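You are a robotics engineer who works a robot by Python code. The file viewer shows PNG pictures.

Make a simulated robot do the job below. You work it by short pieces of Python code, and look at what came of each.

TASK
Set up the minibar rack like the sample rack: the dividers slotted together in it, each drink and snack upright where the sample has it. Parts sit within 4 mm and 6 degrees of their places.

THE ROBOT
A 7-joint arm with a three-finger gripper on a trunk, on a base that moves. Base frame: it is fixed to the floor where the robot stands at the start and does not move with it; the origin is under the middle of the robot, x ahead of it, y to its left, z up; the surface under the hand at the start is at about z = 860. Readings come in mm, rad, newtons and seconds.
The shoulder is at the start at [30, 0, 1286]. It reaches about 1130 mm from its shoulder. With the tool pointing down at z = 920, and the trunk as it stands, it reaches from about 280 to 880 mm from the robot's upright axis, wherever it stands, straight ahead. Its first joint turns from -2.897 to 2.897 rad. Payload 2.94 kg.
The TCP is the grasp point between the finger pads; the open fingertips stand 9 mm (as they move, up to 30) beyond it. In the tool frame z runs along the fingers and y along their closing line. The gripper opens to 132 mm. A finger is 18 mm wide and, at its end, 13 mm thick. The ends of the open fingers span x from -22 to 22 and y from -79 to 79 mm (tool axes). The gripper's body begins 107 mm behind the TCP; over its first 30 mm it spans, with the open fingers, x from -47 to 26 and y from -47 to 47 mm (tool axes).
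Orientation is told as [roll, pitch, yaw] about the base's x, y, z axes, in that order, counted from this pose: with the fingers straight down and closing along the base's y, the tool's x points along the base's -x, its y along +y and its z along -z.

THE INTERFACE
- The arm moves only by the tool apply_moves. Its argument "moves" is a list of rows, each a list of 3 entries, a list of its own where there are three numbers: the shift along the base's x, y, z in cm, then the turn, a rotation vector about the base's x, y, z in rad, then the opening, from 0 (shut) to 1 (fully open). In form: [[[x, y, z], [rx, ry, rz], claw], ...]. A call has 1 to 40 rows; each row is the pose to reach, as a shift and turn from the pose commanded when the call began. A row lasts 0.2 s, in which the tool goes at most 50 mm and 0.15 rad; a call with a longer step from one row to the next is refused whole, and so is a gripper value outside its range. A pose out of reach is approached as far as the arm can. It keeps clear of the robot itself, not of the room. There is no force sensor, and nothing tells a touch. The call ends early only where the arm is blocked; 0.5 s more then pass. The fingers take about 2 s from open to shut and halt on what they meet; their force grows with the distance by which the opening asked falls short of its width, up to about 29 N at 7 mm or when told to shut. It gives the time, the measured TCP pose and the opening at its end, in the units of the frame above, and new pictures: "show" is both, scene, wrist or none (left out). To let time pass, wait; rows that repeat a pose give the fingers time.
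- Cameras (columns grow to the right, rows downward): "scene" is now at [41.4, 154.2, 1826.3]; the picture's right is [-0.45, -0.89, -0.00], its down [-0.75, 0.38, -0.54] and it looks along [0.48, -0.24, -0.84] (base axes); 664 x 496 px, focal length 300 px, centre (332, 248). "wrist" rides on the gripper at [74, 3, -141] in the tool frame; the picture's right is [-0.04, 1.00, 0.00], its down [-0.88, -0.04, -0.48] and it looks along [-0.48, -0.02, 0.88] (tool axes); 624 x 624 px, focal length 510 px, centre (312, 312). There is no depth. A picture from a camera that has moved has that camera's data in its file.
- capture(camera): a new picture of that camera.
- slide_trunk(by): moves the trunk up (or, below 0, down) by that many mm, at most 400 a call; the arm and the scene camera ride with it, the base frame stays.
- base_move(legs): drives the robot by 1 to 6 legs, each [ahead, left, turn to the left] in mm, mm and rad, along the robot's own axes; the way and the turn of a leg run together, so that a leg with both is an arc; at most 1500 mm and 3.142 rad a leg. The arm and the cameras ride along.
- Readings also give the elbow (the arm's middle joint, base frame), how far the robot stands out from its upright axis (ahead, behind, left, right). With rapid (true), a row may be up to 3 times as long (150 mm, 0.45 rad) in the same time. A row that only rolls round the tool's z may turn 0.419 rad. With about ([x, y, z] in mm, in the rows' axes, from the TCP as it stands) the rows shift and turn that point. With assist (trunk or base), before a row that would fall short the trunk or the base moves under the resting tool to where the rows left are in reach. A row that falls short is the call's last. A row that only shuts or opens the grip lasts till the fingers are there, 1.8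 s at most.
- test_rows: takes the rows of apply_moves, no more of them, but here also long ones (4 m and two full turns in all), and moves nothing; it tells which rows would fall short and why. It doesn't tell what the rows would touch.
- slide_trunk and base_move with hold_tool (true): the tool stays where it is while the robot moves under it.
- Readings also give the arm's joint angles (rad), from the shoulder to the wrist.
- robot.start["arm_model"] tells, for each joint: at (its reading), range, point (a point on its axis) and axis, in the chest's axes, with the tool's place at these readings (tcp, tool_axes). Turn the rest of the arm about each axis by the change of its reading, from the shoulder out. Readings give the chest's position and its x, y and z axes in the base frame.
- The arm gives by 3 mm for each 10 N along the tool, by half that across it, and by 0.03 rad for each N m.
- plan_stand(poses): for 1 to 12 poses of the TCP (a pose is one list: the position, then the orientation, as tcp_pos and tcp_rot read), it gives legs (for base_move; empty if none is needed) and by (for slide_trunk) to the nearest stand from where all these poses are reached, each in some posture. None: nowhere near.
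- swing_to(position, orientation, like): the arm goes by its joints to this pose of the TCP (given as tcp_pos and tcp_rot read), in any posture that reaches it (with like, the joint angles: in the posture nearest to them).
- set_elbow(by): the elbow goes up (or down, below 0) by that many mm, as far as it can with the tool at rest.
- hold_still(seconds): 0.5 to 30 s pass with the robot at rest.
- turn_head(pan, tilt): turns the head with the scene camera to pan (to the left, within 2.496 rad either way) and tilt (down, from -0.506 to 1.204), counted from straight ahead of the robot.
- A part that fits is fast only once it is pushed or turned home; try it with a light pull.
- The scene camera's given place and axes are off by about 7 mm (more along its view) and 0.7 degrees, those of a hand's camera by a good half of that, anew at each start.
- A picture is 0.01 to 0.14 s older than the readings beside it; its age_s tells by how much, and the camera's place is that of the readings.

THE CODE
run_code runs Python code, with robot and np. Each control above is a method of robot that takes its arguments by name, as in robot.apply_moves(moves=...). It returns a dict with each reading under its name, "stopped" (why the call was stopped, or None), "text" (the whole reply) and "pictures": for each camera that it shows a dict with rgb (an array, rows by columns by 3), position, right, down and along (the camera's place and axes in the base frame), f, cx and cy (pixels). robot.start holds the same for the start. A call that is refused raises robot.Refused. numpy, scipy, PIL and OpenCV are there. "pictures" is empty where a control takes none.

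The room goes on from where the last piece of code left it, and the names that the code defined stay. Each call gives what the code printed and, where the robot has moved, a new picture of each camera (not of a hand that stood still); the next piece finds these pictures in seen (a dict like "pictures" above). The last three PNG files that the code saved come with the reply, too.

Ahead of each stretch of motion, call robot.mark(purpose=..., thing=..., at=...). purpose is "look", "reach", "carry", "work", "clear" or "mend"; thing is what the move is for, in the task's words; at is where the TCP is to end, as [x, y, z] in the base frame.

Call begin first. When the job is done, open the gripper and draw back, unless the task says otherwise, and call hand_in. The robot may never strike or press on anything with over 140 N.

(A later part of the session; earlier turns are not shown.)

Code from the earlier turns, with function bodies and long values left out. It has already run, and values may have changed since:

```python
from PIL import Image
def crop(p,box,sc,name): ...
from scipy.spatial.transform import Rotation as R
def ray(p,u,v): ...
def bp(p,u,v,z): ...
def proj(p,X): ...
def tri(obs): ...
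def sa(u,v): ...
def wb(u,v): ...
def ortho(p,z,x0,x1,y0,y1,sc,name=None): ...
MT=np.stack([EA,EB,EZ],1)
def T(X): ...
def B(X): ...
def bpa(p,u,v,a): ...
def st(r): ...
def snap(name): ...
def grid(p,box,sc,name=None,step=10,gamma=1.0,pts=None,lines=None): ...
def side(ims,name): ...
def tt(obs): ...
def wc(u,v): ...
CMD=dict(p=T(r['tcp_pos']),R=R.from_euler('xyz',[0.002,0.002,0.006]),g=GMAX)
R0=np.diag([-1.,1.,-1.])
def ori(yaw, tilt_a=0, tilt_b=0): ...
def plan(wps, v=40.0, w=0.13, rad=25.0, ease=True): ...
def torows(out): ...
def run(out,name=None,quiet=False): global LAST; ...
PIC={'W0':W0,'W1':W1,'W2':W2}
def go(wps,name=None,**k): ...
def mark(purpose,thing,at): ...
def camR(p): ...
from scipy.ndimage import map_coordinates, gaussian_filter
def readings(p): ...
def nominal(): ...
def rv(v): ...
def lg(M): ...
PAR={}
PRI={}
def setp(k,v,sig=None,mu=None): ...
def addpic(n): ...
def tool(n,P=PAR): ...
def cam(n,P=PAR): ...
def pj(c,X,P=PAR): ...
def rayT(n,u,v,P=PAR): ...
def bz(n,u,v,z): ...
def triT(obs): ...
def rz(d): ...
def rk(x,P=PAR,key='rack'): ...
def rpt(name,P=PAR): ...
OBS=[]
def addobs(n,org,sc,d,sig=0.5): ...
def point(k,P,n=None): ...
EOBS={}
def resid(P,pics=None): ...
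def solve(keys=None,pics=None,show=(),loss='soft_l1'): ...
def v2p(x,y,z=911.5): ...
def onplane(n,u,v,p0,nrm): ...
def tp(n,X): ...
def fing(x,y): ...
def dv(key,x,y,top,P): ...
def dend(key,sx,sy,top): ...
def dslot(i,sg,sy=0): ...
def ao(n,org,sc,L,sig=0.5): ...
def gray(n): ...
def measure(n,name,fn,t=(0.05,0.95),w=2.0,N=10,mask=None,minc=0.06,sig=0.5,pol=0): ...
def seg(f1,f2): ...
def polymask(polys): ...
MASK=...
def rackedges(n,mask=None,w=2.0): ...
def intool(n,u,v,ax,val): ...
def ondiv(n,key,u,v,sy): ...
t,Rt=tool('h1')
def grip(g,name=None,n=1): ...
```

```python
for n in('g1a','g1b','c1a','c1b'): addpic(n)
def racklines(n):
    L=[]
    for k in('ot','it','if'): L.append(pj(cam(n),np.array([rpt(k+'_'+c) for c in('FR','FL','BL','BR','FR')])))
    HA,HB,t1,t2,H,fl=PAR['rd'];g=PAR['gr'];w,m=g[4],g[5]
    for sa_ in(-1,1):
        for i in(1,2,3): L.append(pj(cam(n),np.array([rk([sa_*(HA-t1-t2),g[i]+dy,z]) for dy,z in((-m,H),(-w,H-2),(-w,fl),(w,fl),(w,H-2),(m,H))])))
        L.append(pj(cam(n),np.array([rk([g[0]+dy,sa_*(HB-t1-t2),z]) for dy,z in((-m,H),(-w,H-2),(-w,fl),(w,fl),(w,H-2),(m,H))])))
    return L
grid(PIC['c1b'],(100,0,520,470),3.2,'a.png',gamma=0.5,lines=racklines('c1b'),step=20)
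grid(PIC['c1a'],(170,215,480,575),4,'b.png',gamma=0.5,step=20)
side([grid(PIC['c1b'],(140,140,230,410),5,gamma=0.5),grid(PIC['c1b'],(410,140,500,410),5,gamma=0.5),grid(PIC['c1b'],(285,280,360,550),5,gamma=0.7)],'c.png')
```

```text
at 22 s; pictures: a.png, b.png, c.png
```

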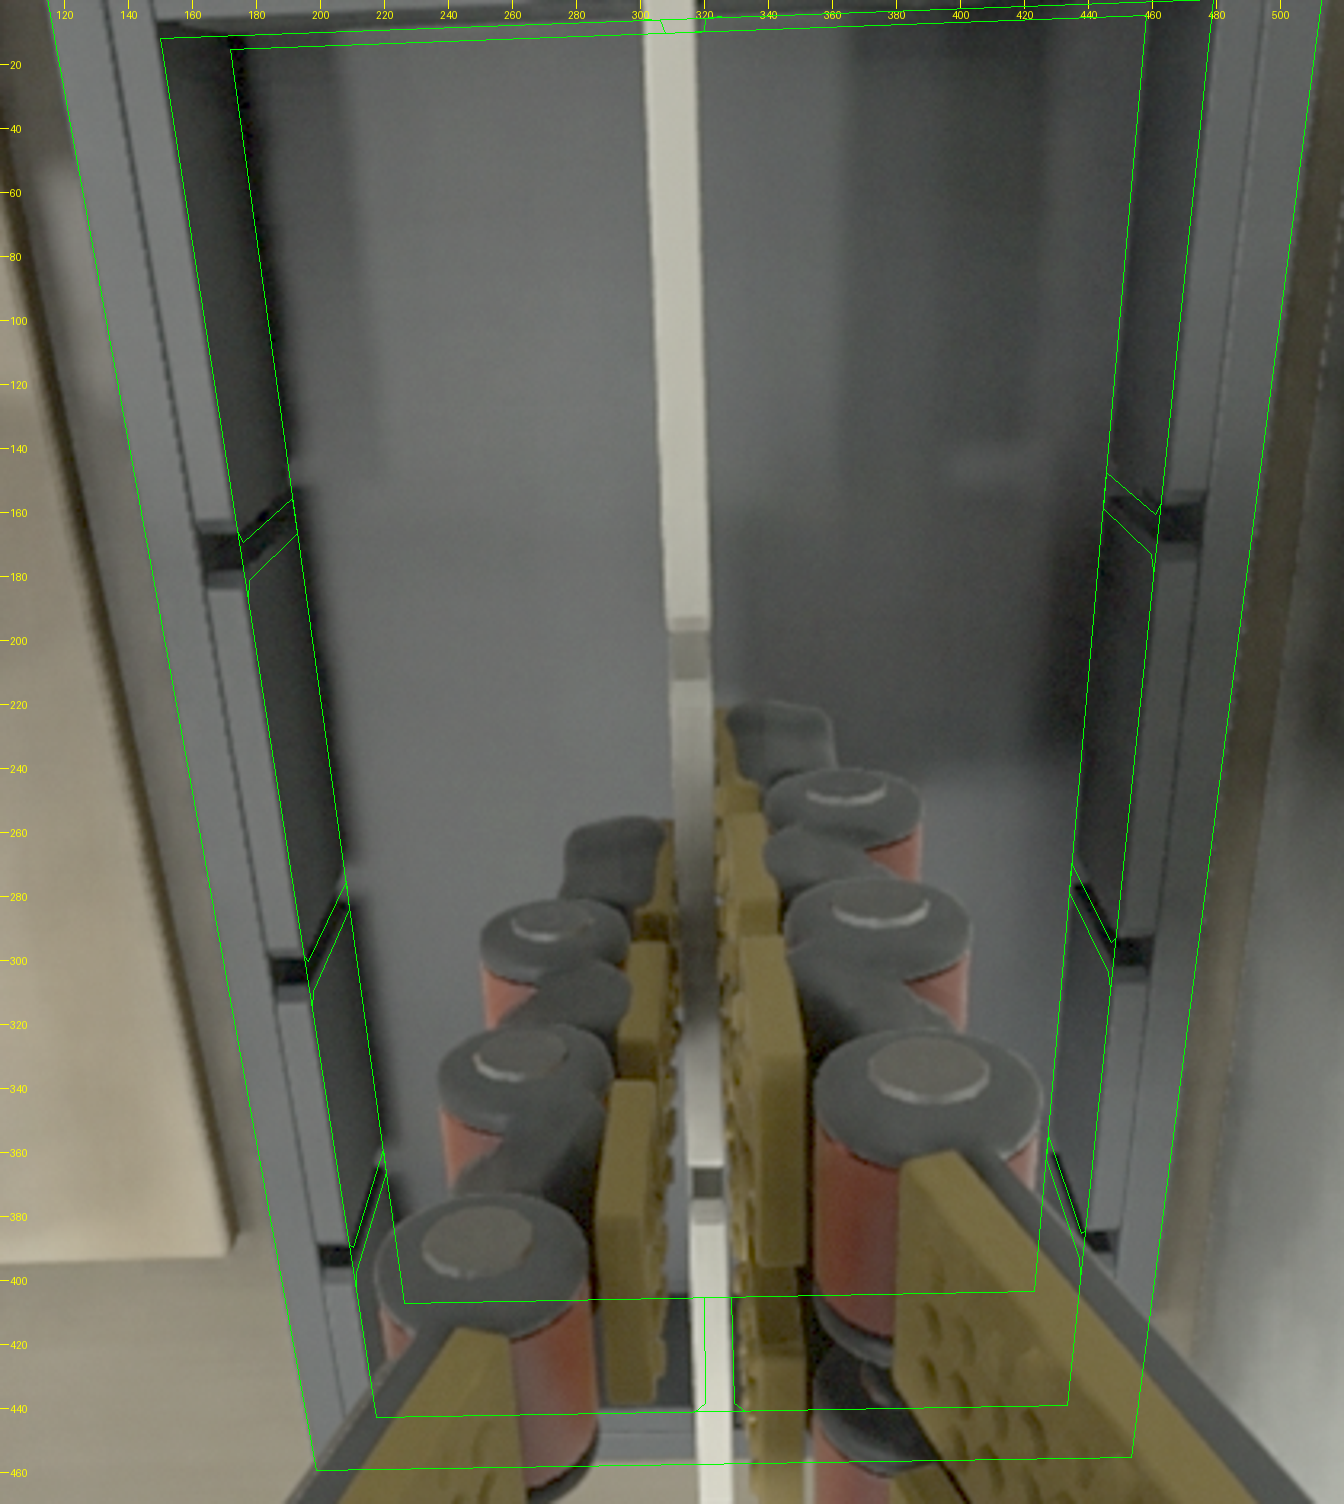

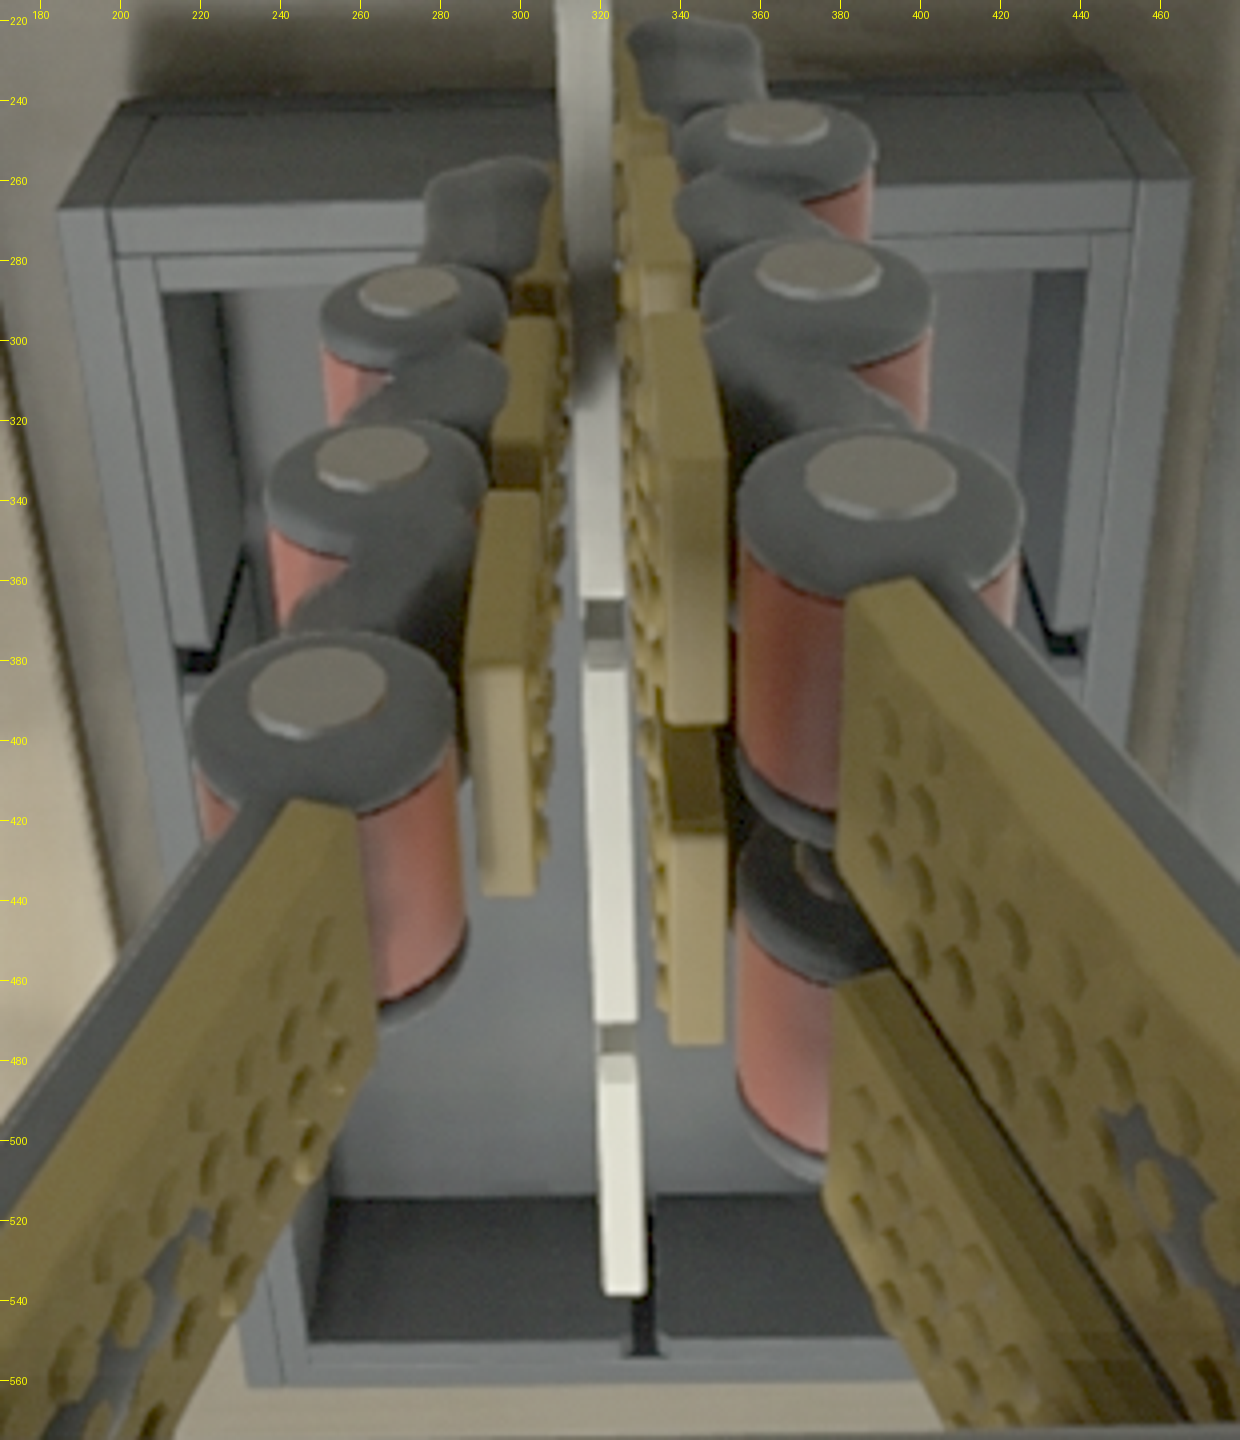

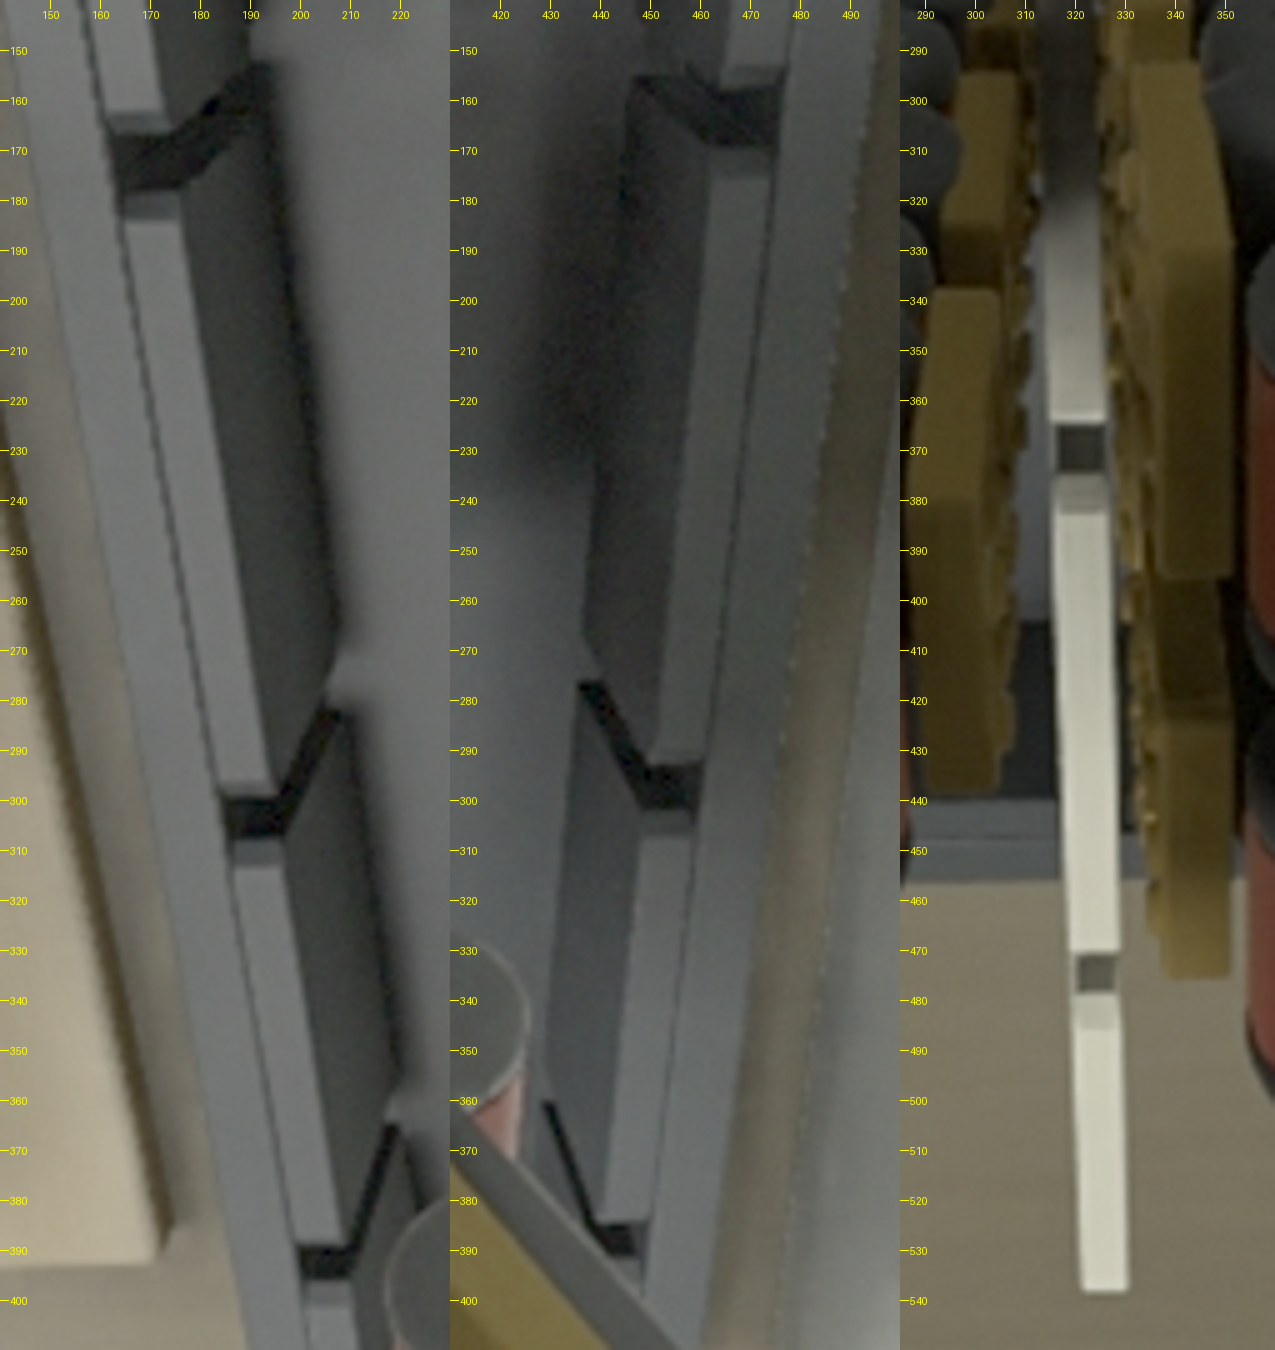

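```python
def gm(sd,i,sg,f=0.5):
    def fn(P,n):
        HA,HB,t1,t2,H,fl=P['rd'];g=P['gr']
        if i>0: return rk([sd*(HA-t1-t2*f),g[i]+sg*g[5],H],P,RKEY.get(n,'rack'))
        return rk([g[0]+sg*g[5],sd*(HB-t1-t2*f),H],P,RKEY.get(n,'rack'))
    return fn
RKEY={}
ao('c1b',(140,140),5,[(gm(-1,3,1),135,112),(gm(-1,3,-1),152,221),(gm(-1,2,1),248,783),(gm(-1,2,-1),259,867),(gm(-1,1,1),318,1243),(gm(-1,1,-1),330,1307)])
ao('c1b',(410-90,140),5,[(gm(1,3,1),752,66),(gm(1,3,-1),739,177),(gm(1,2,1),677,752),(gm(1,2,-1),666,835),(gm(1,1,1),627,1222)])
ao('c1b',(140,140),5,[('Ptray',155,1262)],0.8)
def seam(sa_,sb):
    return lambda P,n: rk([sa_*(P['rd'][0]-P['rd'][2]),sb*(P['rd'][1]-P['rd'][2]),P['rd'][4]],P,RKEY.get(n,'rack'))
ao('c1a',(170,215),4,[('ot_FL',58,210),('ot_BL',1193,176),('ot_FR',246,1388),('it_FL',162,292),('it_BL',1087,268),('it_FR',308,1342),('if_FR',330,1198),(seam(-1,1),116,257),(seam(1,1),1130,230),(gm(-1,0,1,1),666,1337),(gm(-1,0,-1,1),620,1337),(gm(-1,3,1),192,648),(gm(-1,3,-1),200,693),(gm(1,3,1),1072,629),(gm(1,3,-1),1066,674)])
PRI['rd'][1][2]=1
# the long divider in its stand, just before the grip
ao('g1a',(0,0),1,[(dend('d0',1,0,1),324.6,539.5),(dend('d1',1,0,1),27.5,471.5),(dend('d2',1,0,1),125,470.5),(dend('d2',-1,0,1),36,150),(dend('d3',-1,0,1),174,145.5)],1.5)
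def held(key,x,y,z,P,n):
    t,Rt=tool(n,P); h=P[key]; return t+Rt@(h[:3]+rv(h[3:])@R0@np.array([x,y,z]))
t,Rt=tool('g1a'); q=PAR['d0']
mu=np.concatenate([Rt.T@(np.array([q[0],q[1],PAR['dz'][1]])-t),lg(Rt.T@rz(q[2])@R0.T)]); print(mu)
mu[1]=0; mu[3]=0; mu[5]=0
setp('hold0',mu,[1.5,1,1.5,.5,.7,1])
def hl(fx,sy=0): return lambda P,n: held('hold0',fx(P),sy*P['dth'][0]/2,0,P,n)
LE=lambda P:P['ll'][0]/2
def LS(i,sg): return lambda P:P['ll'][i]+sg*P['ll'][4]
ao('c1b',(285-180,280),5,[(hl(LE),1105,1291),(hl(LS(3,-1)),1095,951),(hl(LS(3,1)),1098,1030),(hl(LS(2,-1)),1079,413),(hl(LS(2,1)),1082,513)])
ao('c1b',(100,0),3.2,[(hl(LS(1,-1)),688,616),(hl(LS(1,1)),692,707)])
solve(show=('he','rack','zt','rd','gr','ll','hold0','pose_c1b'))
CLOSEDM=[[(270,250),(322,215),(365,215),(392,245),(405,285),(430,335),(428,375),(520,485),(570,535),(624,535),(624,624),(75,624),(110,565),(215,420),(214,385),(234,365),(234,330),(247,285)],[(298,0),(322,0),(328,230),(305,260)]]
MASK['c1b']=polymask(CLOSEDM); MASK['c1a']=MASK['c1b']
def mouths(n,L,w=1.5):
    return [measure(n,'gm%d%d%d'%(sd,i,sg),seg(gm(sd,i,sg,0),gm(sd,i,sg,1)),t=(.2,.8),sig=0.35,w=w,minc=0.03) for sd,i,sg in L]
for n in('c1a','c1b'): print(rackedges(n,MASK[n]))
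print(mouths('c1b',[(sd,i,-1) for sd in(-1,1) for i in(1,2,3)]))
for sy in(-1,1):
    measure('c1b','hs%d'%sy,seg(hl(lambda P:-100,sy),hl(LS(1,-1),sy)),N=12); measure('c1b','hf%d'%sy,seg(hl(LS(2,1),sy),hl(LE,sy)),t=(.4,.97),N=8)
measure('c1b','he',seg(hl(LE,-1),hl(LE,1)),t=(.2,.8),sig=0.25)
def divedges(n,ks,tt_={}):
    for k in ks:
        t=tt_.get(k,(0.03,0.97))
        for sy in(-1,1): measure(n,k+'s%d'%sy,seg(dend(k,-1,sy,1),dend(k,1,sy,1)),t=t,N=12)
        for sx in(-1,1):
            if sx<0 or t[1]>.9: measure(n,k+'e%d'%sx,seg(dend(k,sx,-1,1),dend(k,sx,1,1)),t=(.2,.8),sig=0.25)
divedges('g1a',('d0','d1','d2','d3'),{'d3':(.03,.4)})
solve(show=('he','lens','rack','zt','rd','gr','ll','sl','dz','hold0','pose_c1b','pose_c1a'))
def inrack(X,key='rack'): q=PAR[key]; return rz(q[2]).T@(np.array(X)-[q[0],q[1],PAR['zt'][0]])
def showheld(n,key,Ln,rkey='rack'):
    for sx in(-1,1): print('end',sx,'bottom',np.round(inrack(held(key,sx*Ln/2,0,-46,PAR,n),rkey),2),'top',np.round(inrack(held(key,sx*Ln/2,0,0,PAR,n),rkey),2))
showheld('c1b','hold0',211)
t,Rt=tool('c1b');print(t-CMD['p'],lg(Rt@(MT.T@CMD['R'].as_matrix()@R0).T))
```

```text
[-10.875  -0.698   5.162  -0.344   0.001   0.368]
rms 0.55 n 1034
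he [ 4.17 -1.46 -4.11  0.37  0.27 -0.46] +- [0.35 0.26 0.48 0.05 0.06 0.07]
rack [847.66 157.32  -0.3 ] +- [0.36 0.34 0.07]
zt [860.58] +- [0.67]
rd [ 70.76 113.77   6.86   5.1   38.28   7.54] +- [0.1  0.15 0.15 0.15 0.31 0.33]
gr [ -0.37 -70.15 -18.    42.9    2.5    4.27] +- [0.33 0.21 0.16 0.15 1.   0.08]
ll [211.   -43.96  17.    69.07   4.28] +- [0.01 0.33 0.28 0.23 0.07]
pose_c1b [ 0.55 -0.84 -0.72  0.03 -0.03  0.02] +- [0.37 0.39 0.42 0.07 0.07 0.05]
hold0 [-10.62   0.19   6.39  -0.     0.1    0.09] +- [0.54 0.18 0.9  0.5  0.35 0.1 ]
31
44
[1, 2, 2, 0, 2, 2]
rms 0.6 n 1238
he [ 4.25 -1.46 -4.02  0.36  0.24 -0.45] +- [0.34 0.25 0.47 0.04 0.05 0.07]
lens [-0. -0.] +- [0.002 0.001]
rack [847.72 157.26  -0.3 ] +- [0.35 0.33 0.07]
zt [860.59] +- [0.64]
rd [ 70.75 113.75   6.85   4.93  38.28   7.46] +- [0.1  0.14 0.11 0.12 0.28 0.31]
gr [ -0.49 -70.16 -18.06  42.92   2.5    4.32] +- [0.34 0.19 0.14 0.14 1.   0.07]
dz [865.91 912.02] +- [0.82 0.63]
sl [126.8] +- [0.25]
ll [211.   -43.88  16.99  69.04   4.28] +- [0.01 0.32 0.27 0.21 0.07]
pose_c1a [ 0.05  0.58  1.76 -0.1  -0.05  0.  ] +- [0.37 0.39 0.38 0.06 0.07 0.05]
pose_c1b [ 0.59 -0.76 -0.68 -0.02 -0.02  0.04] +- [0.36 0.38 0.38 0.06 0.06 0.04]
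hold0 [-10.27   0.11   5.8    0.01   0.22   0.09] +- [0.51 0.17 0.8  0.5  0.28 0.07]
end -1 bottom [ -1.07 107.21  53.49] top [ -0.85 107.    99.48]
end 1 bottom [  -0.56 -103.79   52.55] top [  -0.34 -104.     98.55]
[0.062 1.036 1.418] [0.035 0.264 0.227]
at 22 s; pictures: none, as the robot has not moved
```

```python
def objpose(n,key):
    t,Rt=tool(n); h=PAR[key]; return t+Rt@h[:3],Rt@rv(h[3:])@R0
def cmd_for(n,key,local,target,Robj):
    # command that puts the held thing's local point at target (table axes) with its axes at Robj
    t,Rt=tool(n); h=PAR[key]; Rh=rv(h[3:])@R0
    Rt2=Robj@Rh.T; t2=np.array(target)-Rt2@(h[:3]+Rh@np.array(local,float))
    c=PIC[n]['cmd']; dR=R.from_matrix(MT@(Rt2@Rt.T)@MT.T)
    return c['p']+t2-t,dR*c['R']
H=PAR['rd'][4]; FL=PAR['rd'][5]; PSI=PAR['rack'][2]
Ro=rz(PSI-90)@rv([0,1.6,0])
p,o=cmd_for('c1b','hold0',[105.5,0,-46],rk([-0.2,-104.6,H-3.0]),Ro); print(p,o.as_euler('xyz',degrees=True))
mark('work','long divider',[847,165,919])
go([(p,o,None)],'i1a',v=8)
def locate(n,mo=None,keys=(),w=(3.5,1.5)):
    addpic(n); MASK.setdefault(n,MASK['c1b'])
    for ww in w:
        rackedges(n,MASK[n],w=ww)
        if mo:
            for sd,i,sg in mo: measure(n,'gm%d%d%d'%(sd,i,sg),seg(gm(sd,i,sg,0),gm(sd,i,sg,1)),t=(.2,.8),sig=0.35,w=min(ww,2.2),minc=0.03)
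        solve(['pose_'+n]+list(keys),[n],show=['pose_'+n])
MO=[(sd,i,-1) for sd in(-1,1) for i in(1,2,3)]
locate('i1a',MO); showheld('i1a','hold0',211)
def heldlines(n,key,Ln,slots=()):
    L=[pj(cam(n),np.array([held(key,x,y,0,PAR,n) for x,y in((-min(Ln/2,90),-2),(Ln/2,-2),(Ln/2,2),(-min(Ln/2,90),2),(-min(Ln/2,90),-2))]))]
    for x in slots: L.append(pj(cam(n),np.array([held(key,x,y,0,PAR,n) for y in(-4,4)])))
    return L
SL0=[LS(i,sg)(PAR) for i in(1,2,3) for sg in(-1,1)]
grid(PIC['i1a'],(80,0,540,560),2.6,'a.png',gamma=0.5,lines=racklines('i1a')+heldlines('i1a','hold0',211,SL0),step=20)
```

```text
[847.381 165.93  949.435] [   0.268    1.346 -112.738]
i1a rows 3 cmd [847.4 165.9 949.4] err [-0.1 -1.6  0.8] roterr(deg,T) [-0.14 -0.02  0.04] gap 4.1 elbow [ 438.  147. 1334.] chestz 1006.9 t 22.5
rms 1.24 n 102
pose_i1a [ 0.16 -0.66 -0.54 -0.27  0.07  0.01] +- [0.09 0.13 0.12 0.1  0.07 0.03]
rms 0.95 n 99
pose_i1a [ 0.2  -0.72 -0.62 -0.19  0.09  0.04] +- [0.1  0.13 0.12 0.09 0.07 0.03]
end -1 bottom [  0.32 102.62  39.29] top [  0.16 101.63  85.28]
end 1 bottom [  -0.24 -108.33   34.75] top [  -0.39 -109.32   80.74]
at 22 s; pictures: scene, wrist, a.png
```

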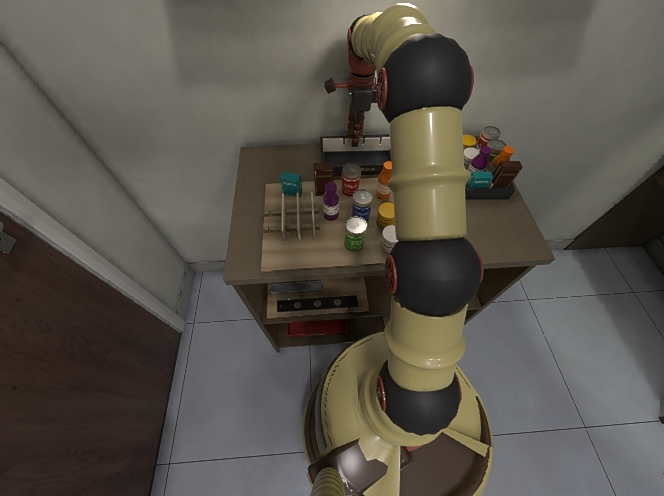

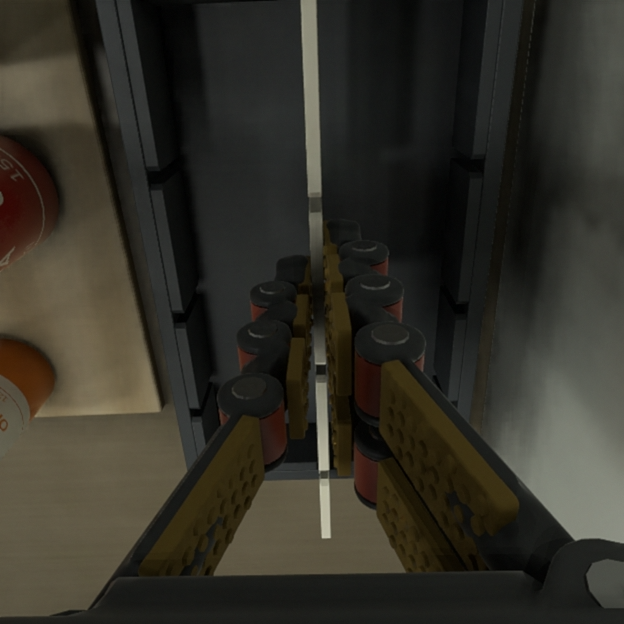

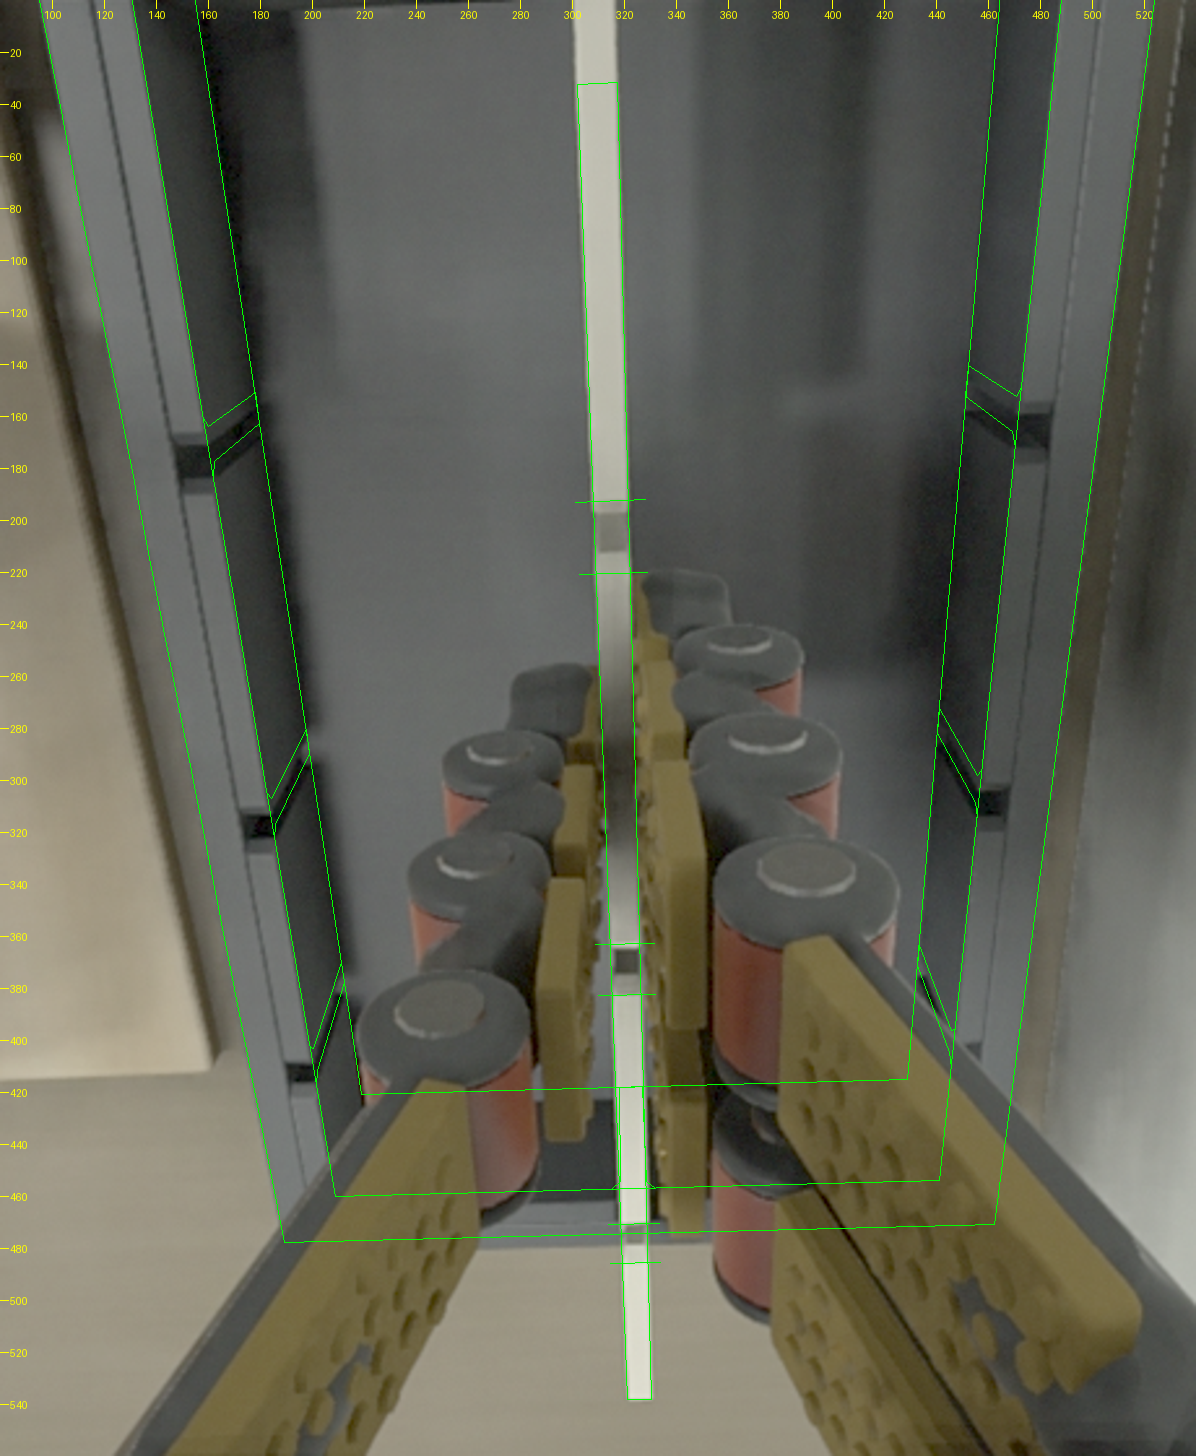

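```python
setp('ch',[2.4,2.5],[1,1.5])  # groove half width, chamfer depth
def gc(sd,i,sg,f=0.5):
    def fn(P,n):
        HA,HB,t1,t2,H,fl=P['rd'];g=P['gr'];w,d=P['ch']
        if i>0: return rk([sd*(HA-t1-t2*f),g[i]+sg*w,H-d],P)
        return rk([g[0]+sg*w,sd*(HB-t1-t2*f),H-d],P)
    return fn
ao('c1b',(140,140),5,[(gc(-1,3,1),141,132),(gc(-1,3,-1),151,190),(gc(-1,2,1),254,797),(gc(-1,2,-1),258,837),(gc(-1,1,-1),326,1278)])
ao('c1b',(410-90,140),5,[(gc(1,3,1),748,86),(gc(1,3,-1),738,146),(gc(1,2,1),674,764),(gc(1,2,-1),666,808),(gc(1,1,-1),616,1256)])
solve(['ch'],['c1b'],show=['ch'])
def edgeset(n):
    c=cam(n)[0]; cl=inrack(c); HA,HB,t1,t2,H,fl=PAR['rd']; E=[]
    sides={'F':('FR','FL',-cl[0],HA),'B':('BR','BL',cl[0],HA),'L':('FL','BL',cl[1],HB),'R':('FR','BR',-cl[1],HB)}
    for sd,(c1,c2,dist,h) in sides.items():
        if dist<h-2 or dist>h+25: E.append(('ot'+sd,seg('ot_'+c1,'ot_'+c2),30,(.03,.97),.5))
        if dist<h-t1-t2-25:
            E.append(('it'+sd,seg('it_'+c1,'it_'+c2),30,(.03,.97),.5)); E.append(('if'+sd,seg('if_'+c1,'if_'+c2),12,(.2,.8),.9))
    for sd in(-1,1):
        for i in(0,1,2,3):
            d=(cl[1]-PAR['gr'][i]) if i else (cl[0]-PAR['gr'][0]); dz=cl[2]-H
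            for sg in(-1,1):
                E.append(('gm%d%d%d'%(sd,i,sg),seg(gm(sd,i,sg,0),gm(sd,i,sg,1)),3,(.25,.75),.4)) if (sg*d<0 or abs(d)<.15*dz or abs(d)>.75*dz) else None
                E.append(('gc%d%d%d'%(sd,i,sg),seg(gc(sd,i,sg,0),gc(sd,i,sg,1)),3,(.25,.75),.4)) if (sg*d<0 or abs(d)<.4*dz) else None
    return E
def locate(n,skip=(),extra=(),rng=4.0,keys=(),quiet=False):
    addpic(n); MASK.setdefault(n,MASK['c1b'])
    for k in [k for k in EOBS if k[0]==n and k[1][0] in 'oig']: del EOBS[k]
    PAR['pose_'+n][:]=0; solve0(['pose_'+n],[n])
    E=[e for e in edgeset(n) if not any(e[0].startswith(x) for x in skip)]+list(extra)
    Lg=gaussian_filter(np.log(PIC[n]['rgb'].mean(2)+8.),0.9); gy,gx=np.gradient(Lg)
    X=[];NR=[];WT=[]
    for nm,fn,N,t,sg in E:
        A,Bq=np.array(fn(PAR,n)); ts=np.linspace(*t,N); P3=A+ts[:,None]*(Bq-A); q=pj(cam(n),P3); d=q[-1]-q[0]; d/=np.linalg.norm(d)
        for x,uv in zip(P3,q):
            if 12<uv[0]<612 and 12<uv[1]<612 and not MASK[n][int(uv[1]),int(uv[0])]: X.append(x);NR.append([-d[1],d[0]]);WT.append(2. if nm[0]=='g' else 1.)
    X=np.array(X);NR=np.array(NR);WT=np.array(WT);best=[]
    for dz in np.arange(-3,3.1,0.75):
        for da in np.arange(-rng,rng+.1,0.3):
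            db=np.arange(-rng,rng+.1,0.3); D=np.stack([np.full_like(db,da),db,np.full_like(db,dz)],1)
            q=pj(cam(n),(X[None]-D[:,None]).reshape(-1,3))-.5
            g=map_coordinates(gx,[q[:,1],q[:,0]],order=1).reshape(len(db),-1)*NR[:,0]+map_coordinates(gy,[q[:,1],q[:,0]],order=1).reshape(len(db),-1)*NR[:,1]
            sc=(np.sqrt(np.minimum(np.abs(g),.2))*WT).sum(1)/WT.sum(); i=np.argmax(sc); best.append((sc[i],*D[i]))
    b=max(best); PAR['pose_'+n][:3]+=b[1:]
    for ww in(2.0,1.5):
        for nm,fn,N,t,sg in E: measure(n,nm,fn,t=t,N=min(N,12),w=ww,mask=MASK[n],sig=sg,minc=0.04)
        rms=solve0(['pose_'+n]+list(keys),[n])
    t,Rt=tool(n); c=PIC[n]['cmd']
    if not quiet: print(n,'coarse',np.round(b,2),'rms',rms,'pose-read',np.round(PAR['pose_'+n],2),'pose-cmd',np.round(t-c['p'],2),np.round(lg(Rt@(MT.T@c['R'].as_matrix()@R0).T),2))
import io,contextlib
def solve0(keys,pics):
    f=io.StringIO()
    with contextlib.redirect_stdout(f): solve(keys,pics)
    return f.getvalue().strip()
SP=1.0
locate('i1a'); showheld('i1a','hold0',211)
grid(PIC['i1a'],(80,0,540,560),2.6,'a.png',gamma=0.5,lines=racklines('i1a')+heldlines('i1a','hold0',211,SL0),step=20)
```

```text
rms 0.71 n 197
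ch [2.27 1.93] +- [0.09 0.19]
i1a coarse [ 0.35 -0.4   0.8  -0.75] rms rms 0.8 n 118 pose-read [ 0.16  1.5  -0.96  0.1   0.03  0.05] pose-cmd [ 0.1  -0.12 -0.2 ] [-0.04  0.01  0.09]
end -1 bottom [  0.3  105.1   39.44] top [  0.1  103.87  85.42]
end 1 bottom [  -0.21 -105.83   33.82] top [  -0.42 -107.05   79.8 ]
at 22 s; pictures: a.png
```

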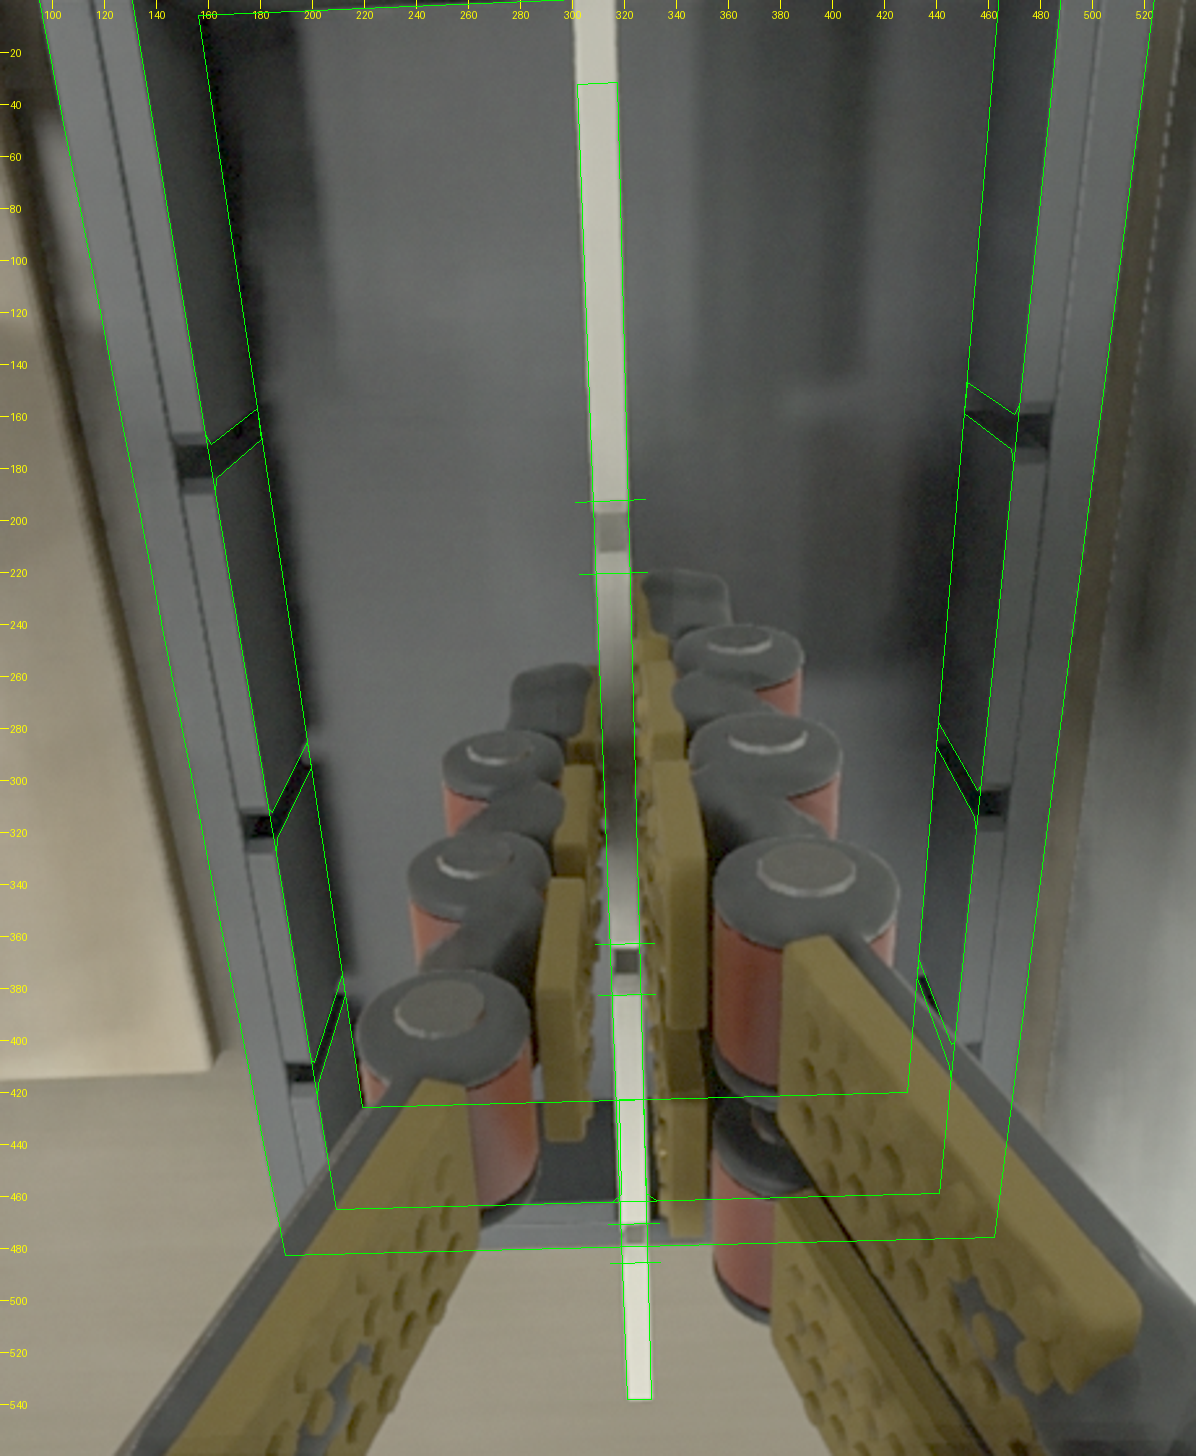

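```python
p1,o1=cmd_for('i1a','hold0',[105.5,0,-46],rk([-0.2,-106.7,H-4.6]),rz(PSI-90)@rv([0,1.45,0]))
p2,o2=cmd_for('i1a','hold0',[105.5,0,-46],rk([-0.2,-106.7,H-5.5]),rz(PSI-90)@rv([0,0.5,0]))
p3,o3=cmd_for('i1a','hold0',[105.5,0,-46],rk([-0.2,-106.5,H-10]),rz(PSI-90))
p4,o4=cmd_for('i1a','hold0',[105.5,0,-46],rk([-0.2,-106.5,H-15]),rz(PSI-90))
print(p1,p2,p3,p4)
run([(p1,o1,0),(p2,o2,0),(p3,o3,0),(p4,o4,0)],'i1b')
locate('i1b'); showheld('i1b','hold0',211)
grid(PIC['i1b'],(60,0,560,560),2.4,'a.png',gamma=0.5,lines=racklines('i1b')+heldlines('i1b','hold0',211,SL0),step=20)
```

```text
[847.334 165.132 949.15 ] [847.339 166.023 946.345] [847.342 166.679 940.837] [847.342 166.679 935.837]
i1b rows 4 cmd [847.3 166.7 935.8] err [-0.1  0.3  0.4] roterr(deg,T) [-0.22 -0.09 -0.05] gap 4.1 elbow [ 442.  152. 1331.] chestz 1006.9 t 23.7
i1b coarse [ 0.35 -0.1   0.2   0.  ] rms rms 0.84 n 118 pose-read [ 0.01  0.43 -0.22  0.08 -0.06  0.11] pose-cmd [-0.12  0.71  0.14] [-0.15 -0.15  0.06]
end -1 bottom [ -0.24 105.24  23.45] top [ -0.37 105.32  69.45]
end 1 bottom [  -0.32 -105.76   23.83] top [  -0.45 -105.68   69.83]
at 24 s; pictures: scene, wrist, a.png
```

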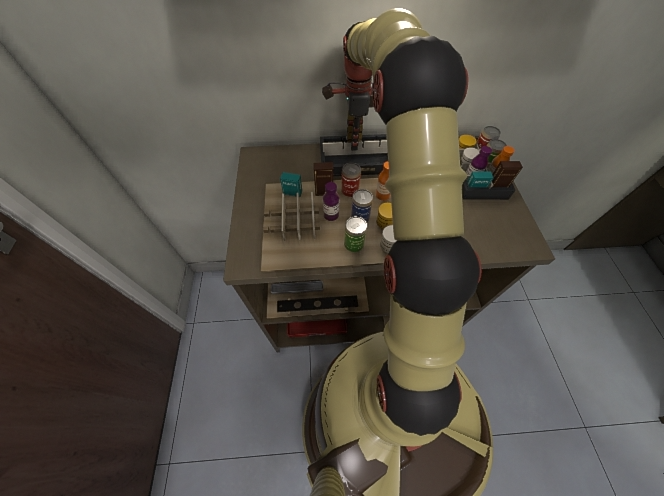

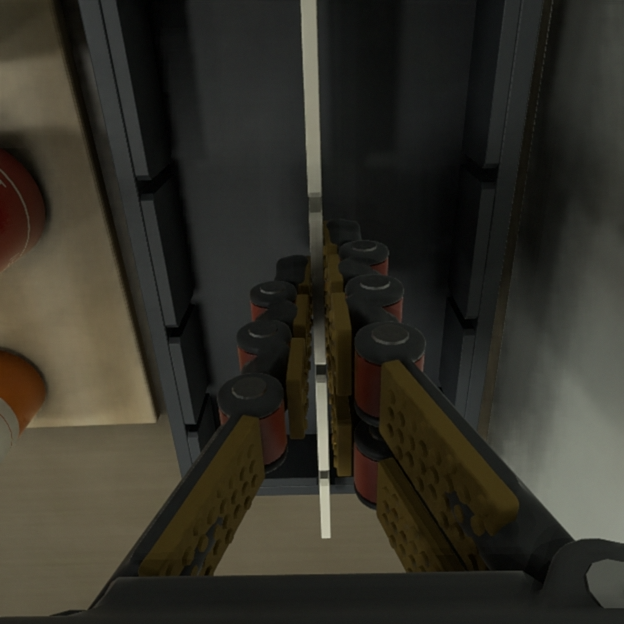

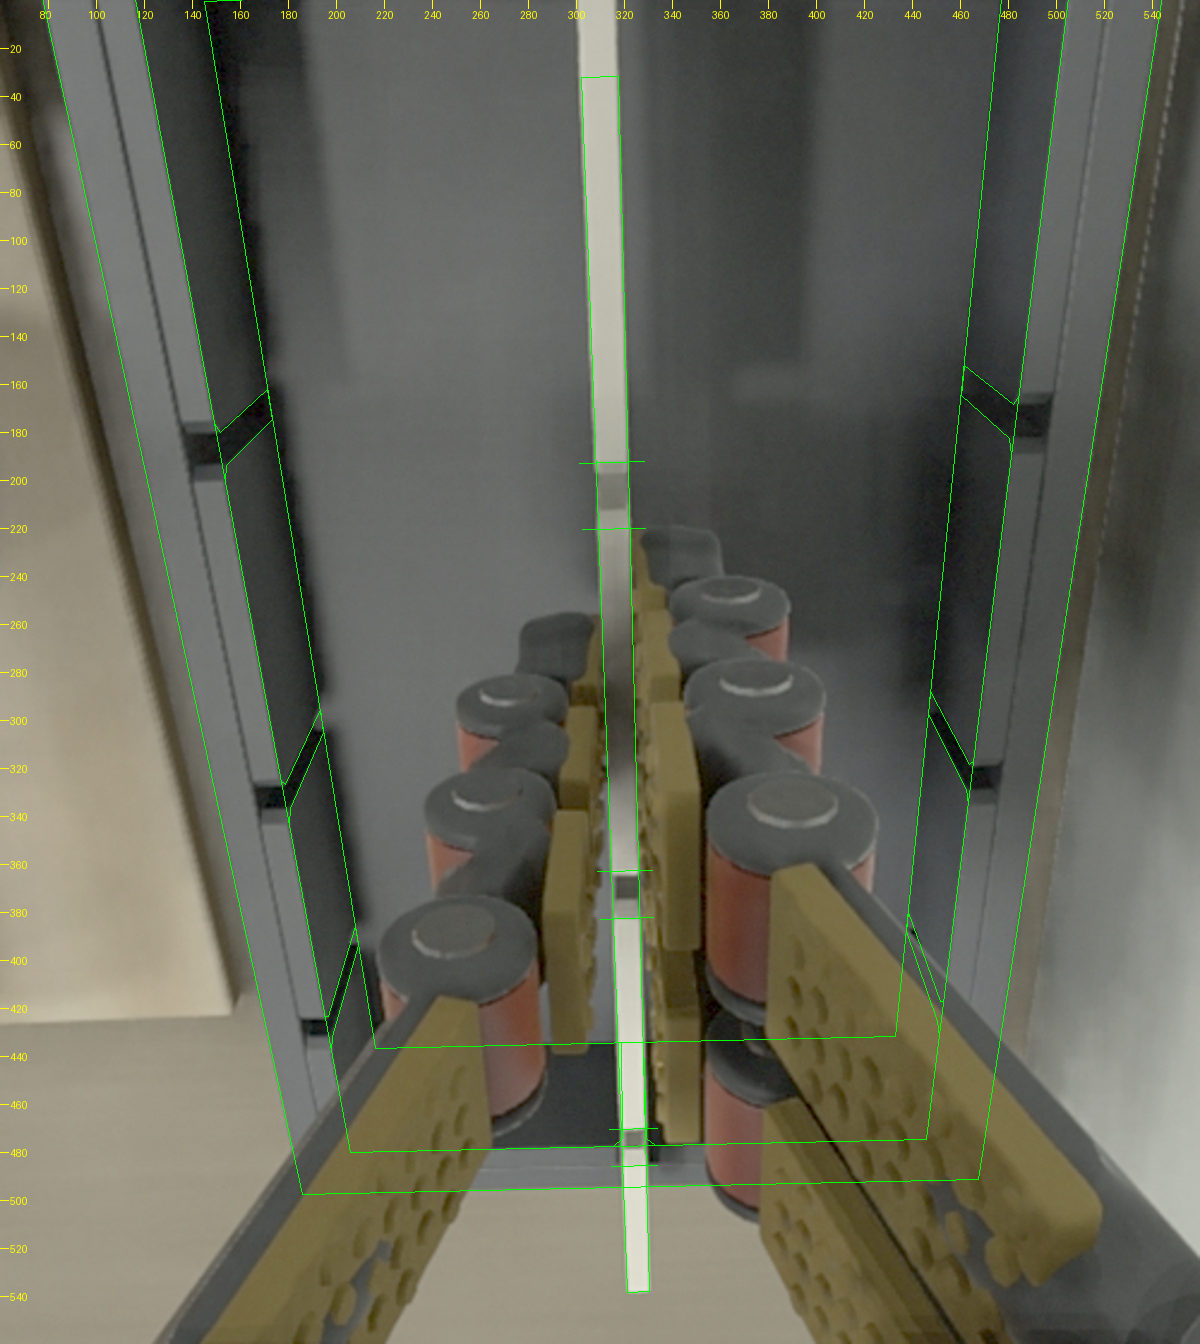

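```python
go([(CMD['p']+[0,0.1,-17.7],None,None)],'i1c',v=8)
locate('i1c'); showheld('i1c','hold0',211)
grid(PIC['i1c'],(40,0,580,560),2.2,'a.png',gamma=0.5,lines=racklines('i1c')+heldlines('i1c','hold0',211,SL0),step=20)
```

```text
i1c rows 4 cmd [847.3 166.8 918.1] err [ 0.2 -2.4  3.1] roterr(deg,T) [0.24 0.02 0.07] gap 4.1 elbow [ 450.  152. 1324.] chestz 1006.9 t 24.8
i1c coarse [ 0.36 -0.7   0.8  -0.75] rms rms 0.72 n 121 pose-read [-0.17  2.16 -1.68 -0.01 -0.05 -0.01] pose-cmd [-0.   -0.23  1.38] [ 0.22 -0.03  0.06]
end -1 bottom [ -0.21 104.73   7.6 ] top [ -0.25 104.52  53.6 ]
end 1 bottom [  -0.31 -106.27    6.63] top [  -0.35 -106.48   52.63]
at 25 s; pictures: scene, wrist, a.png
```

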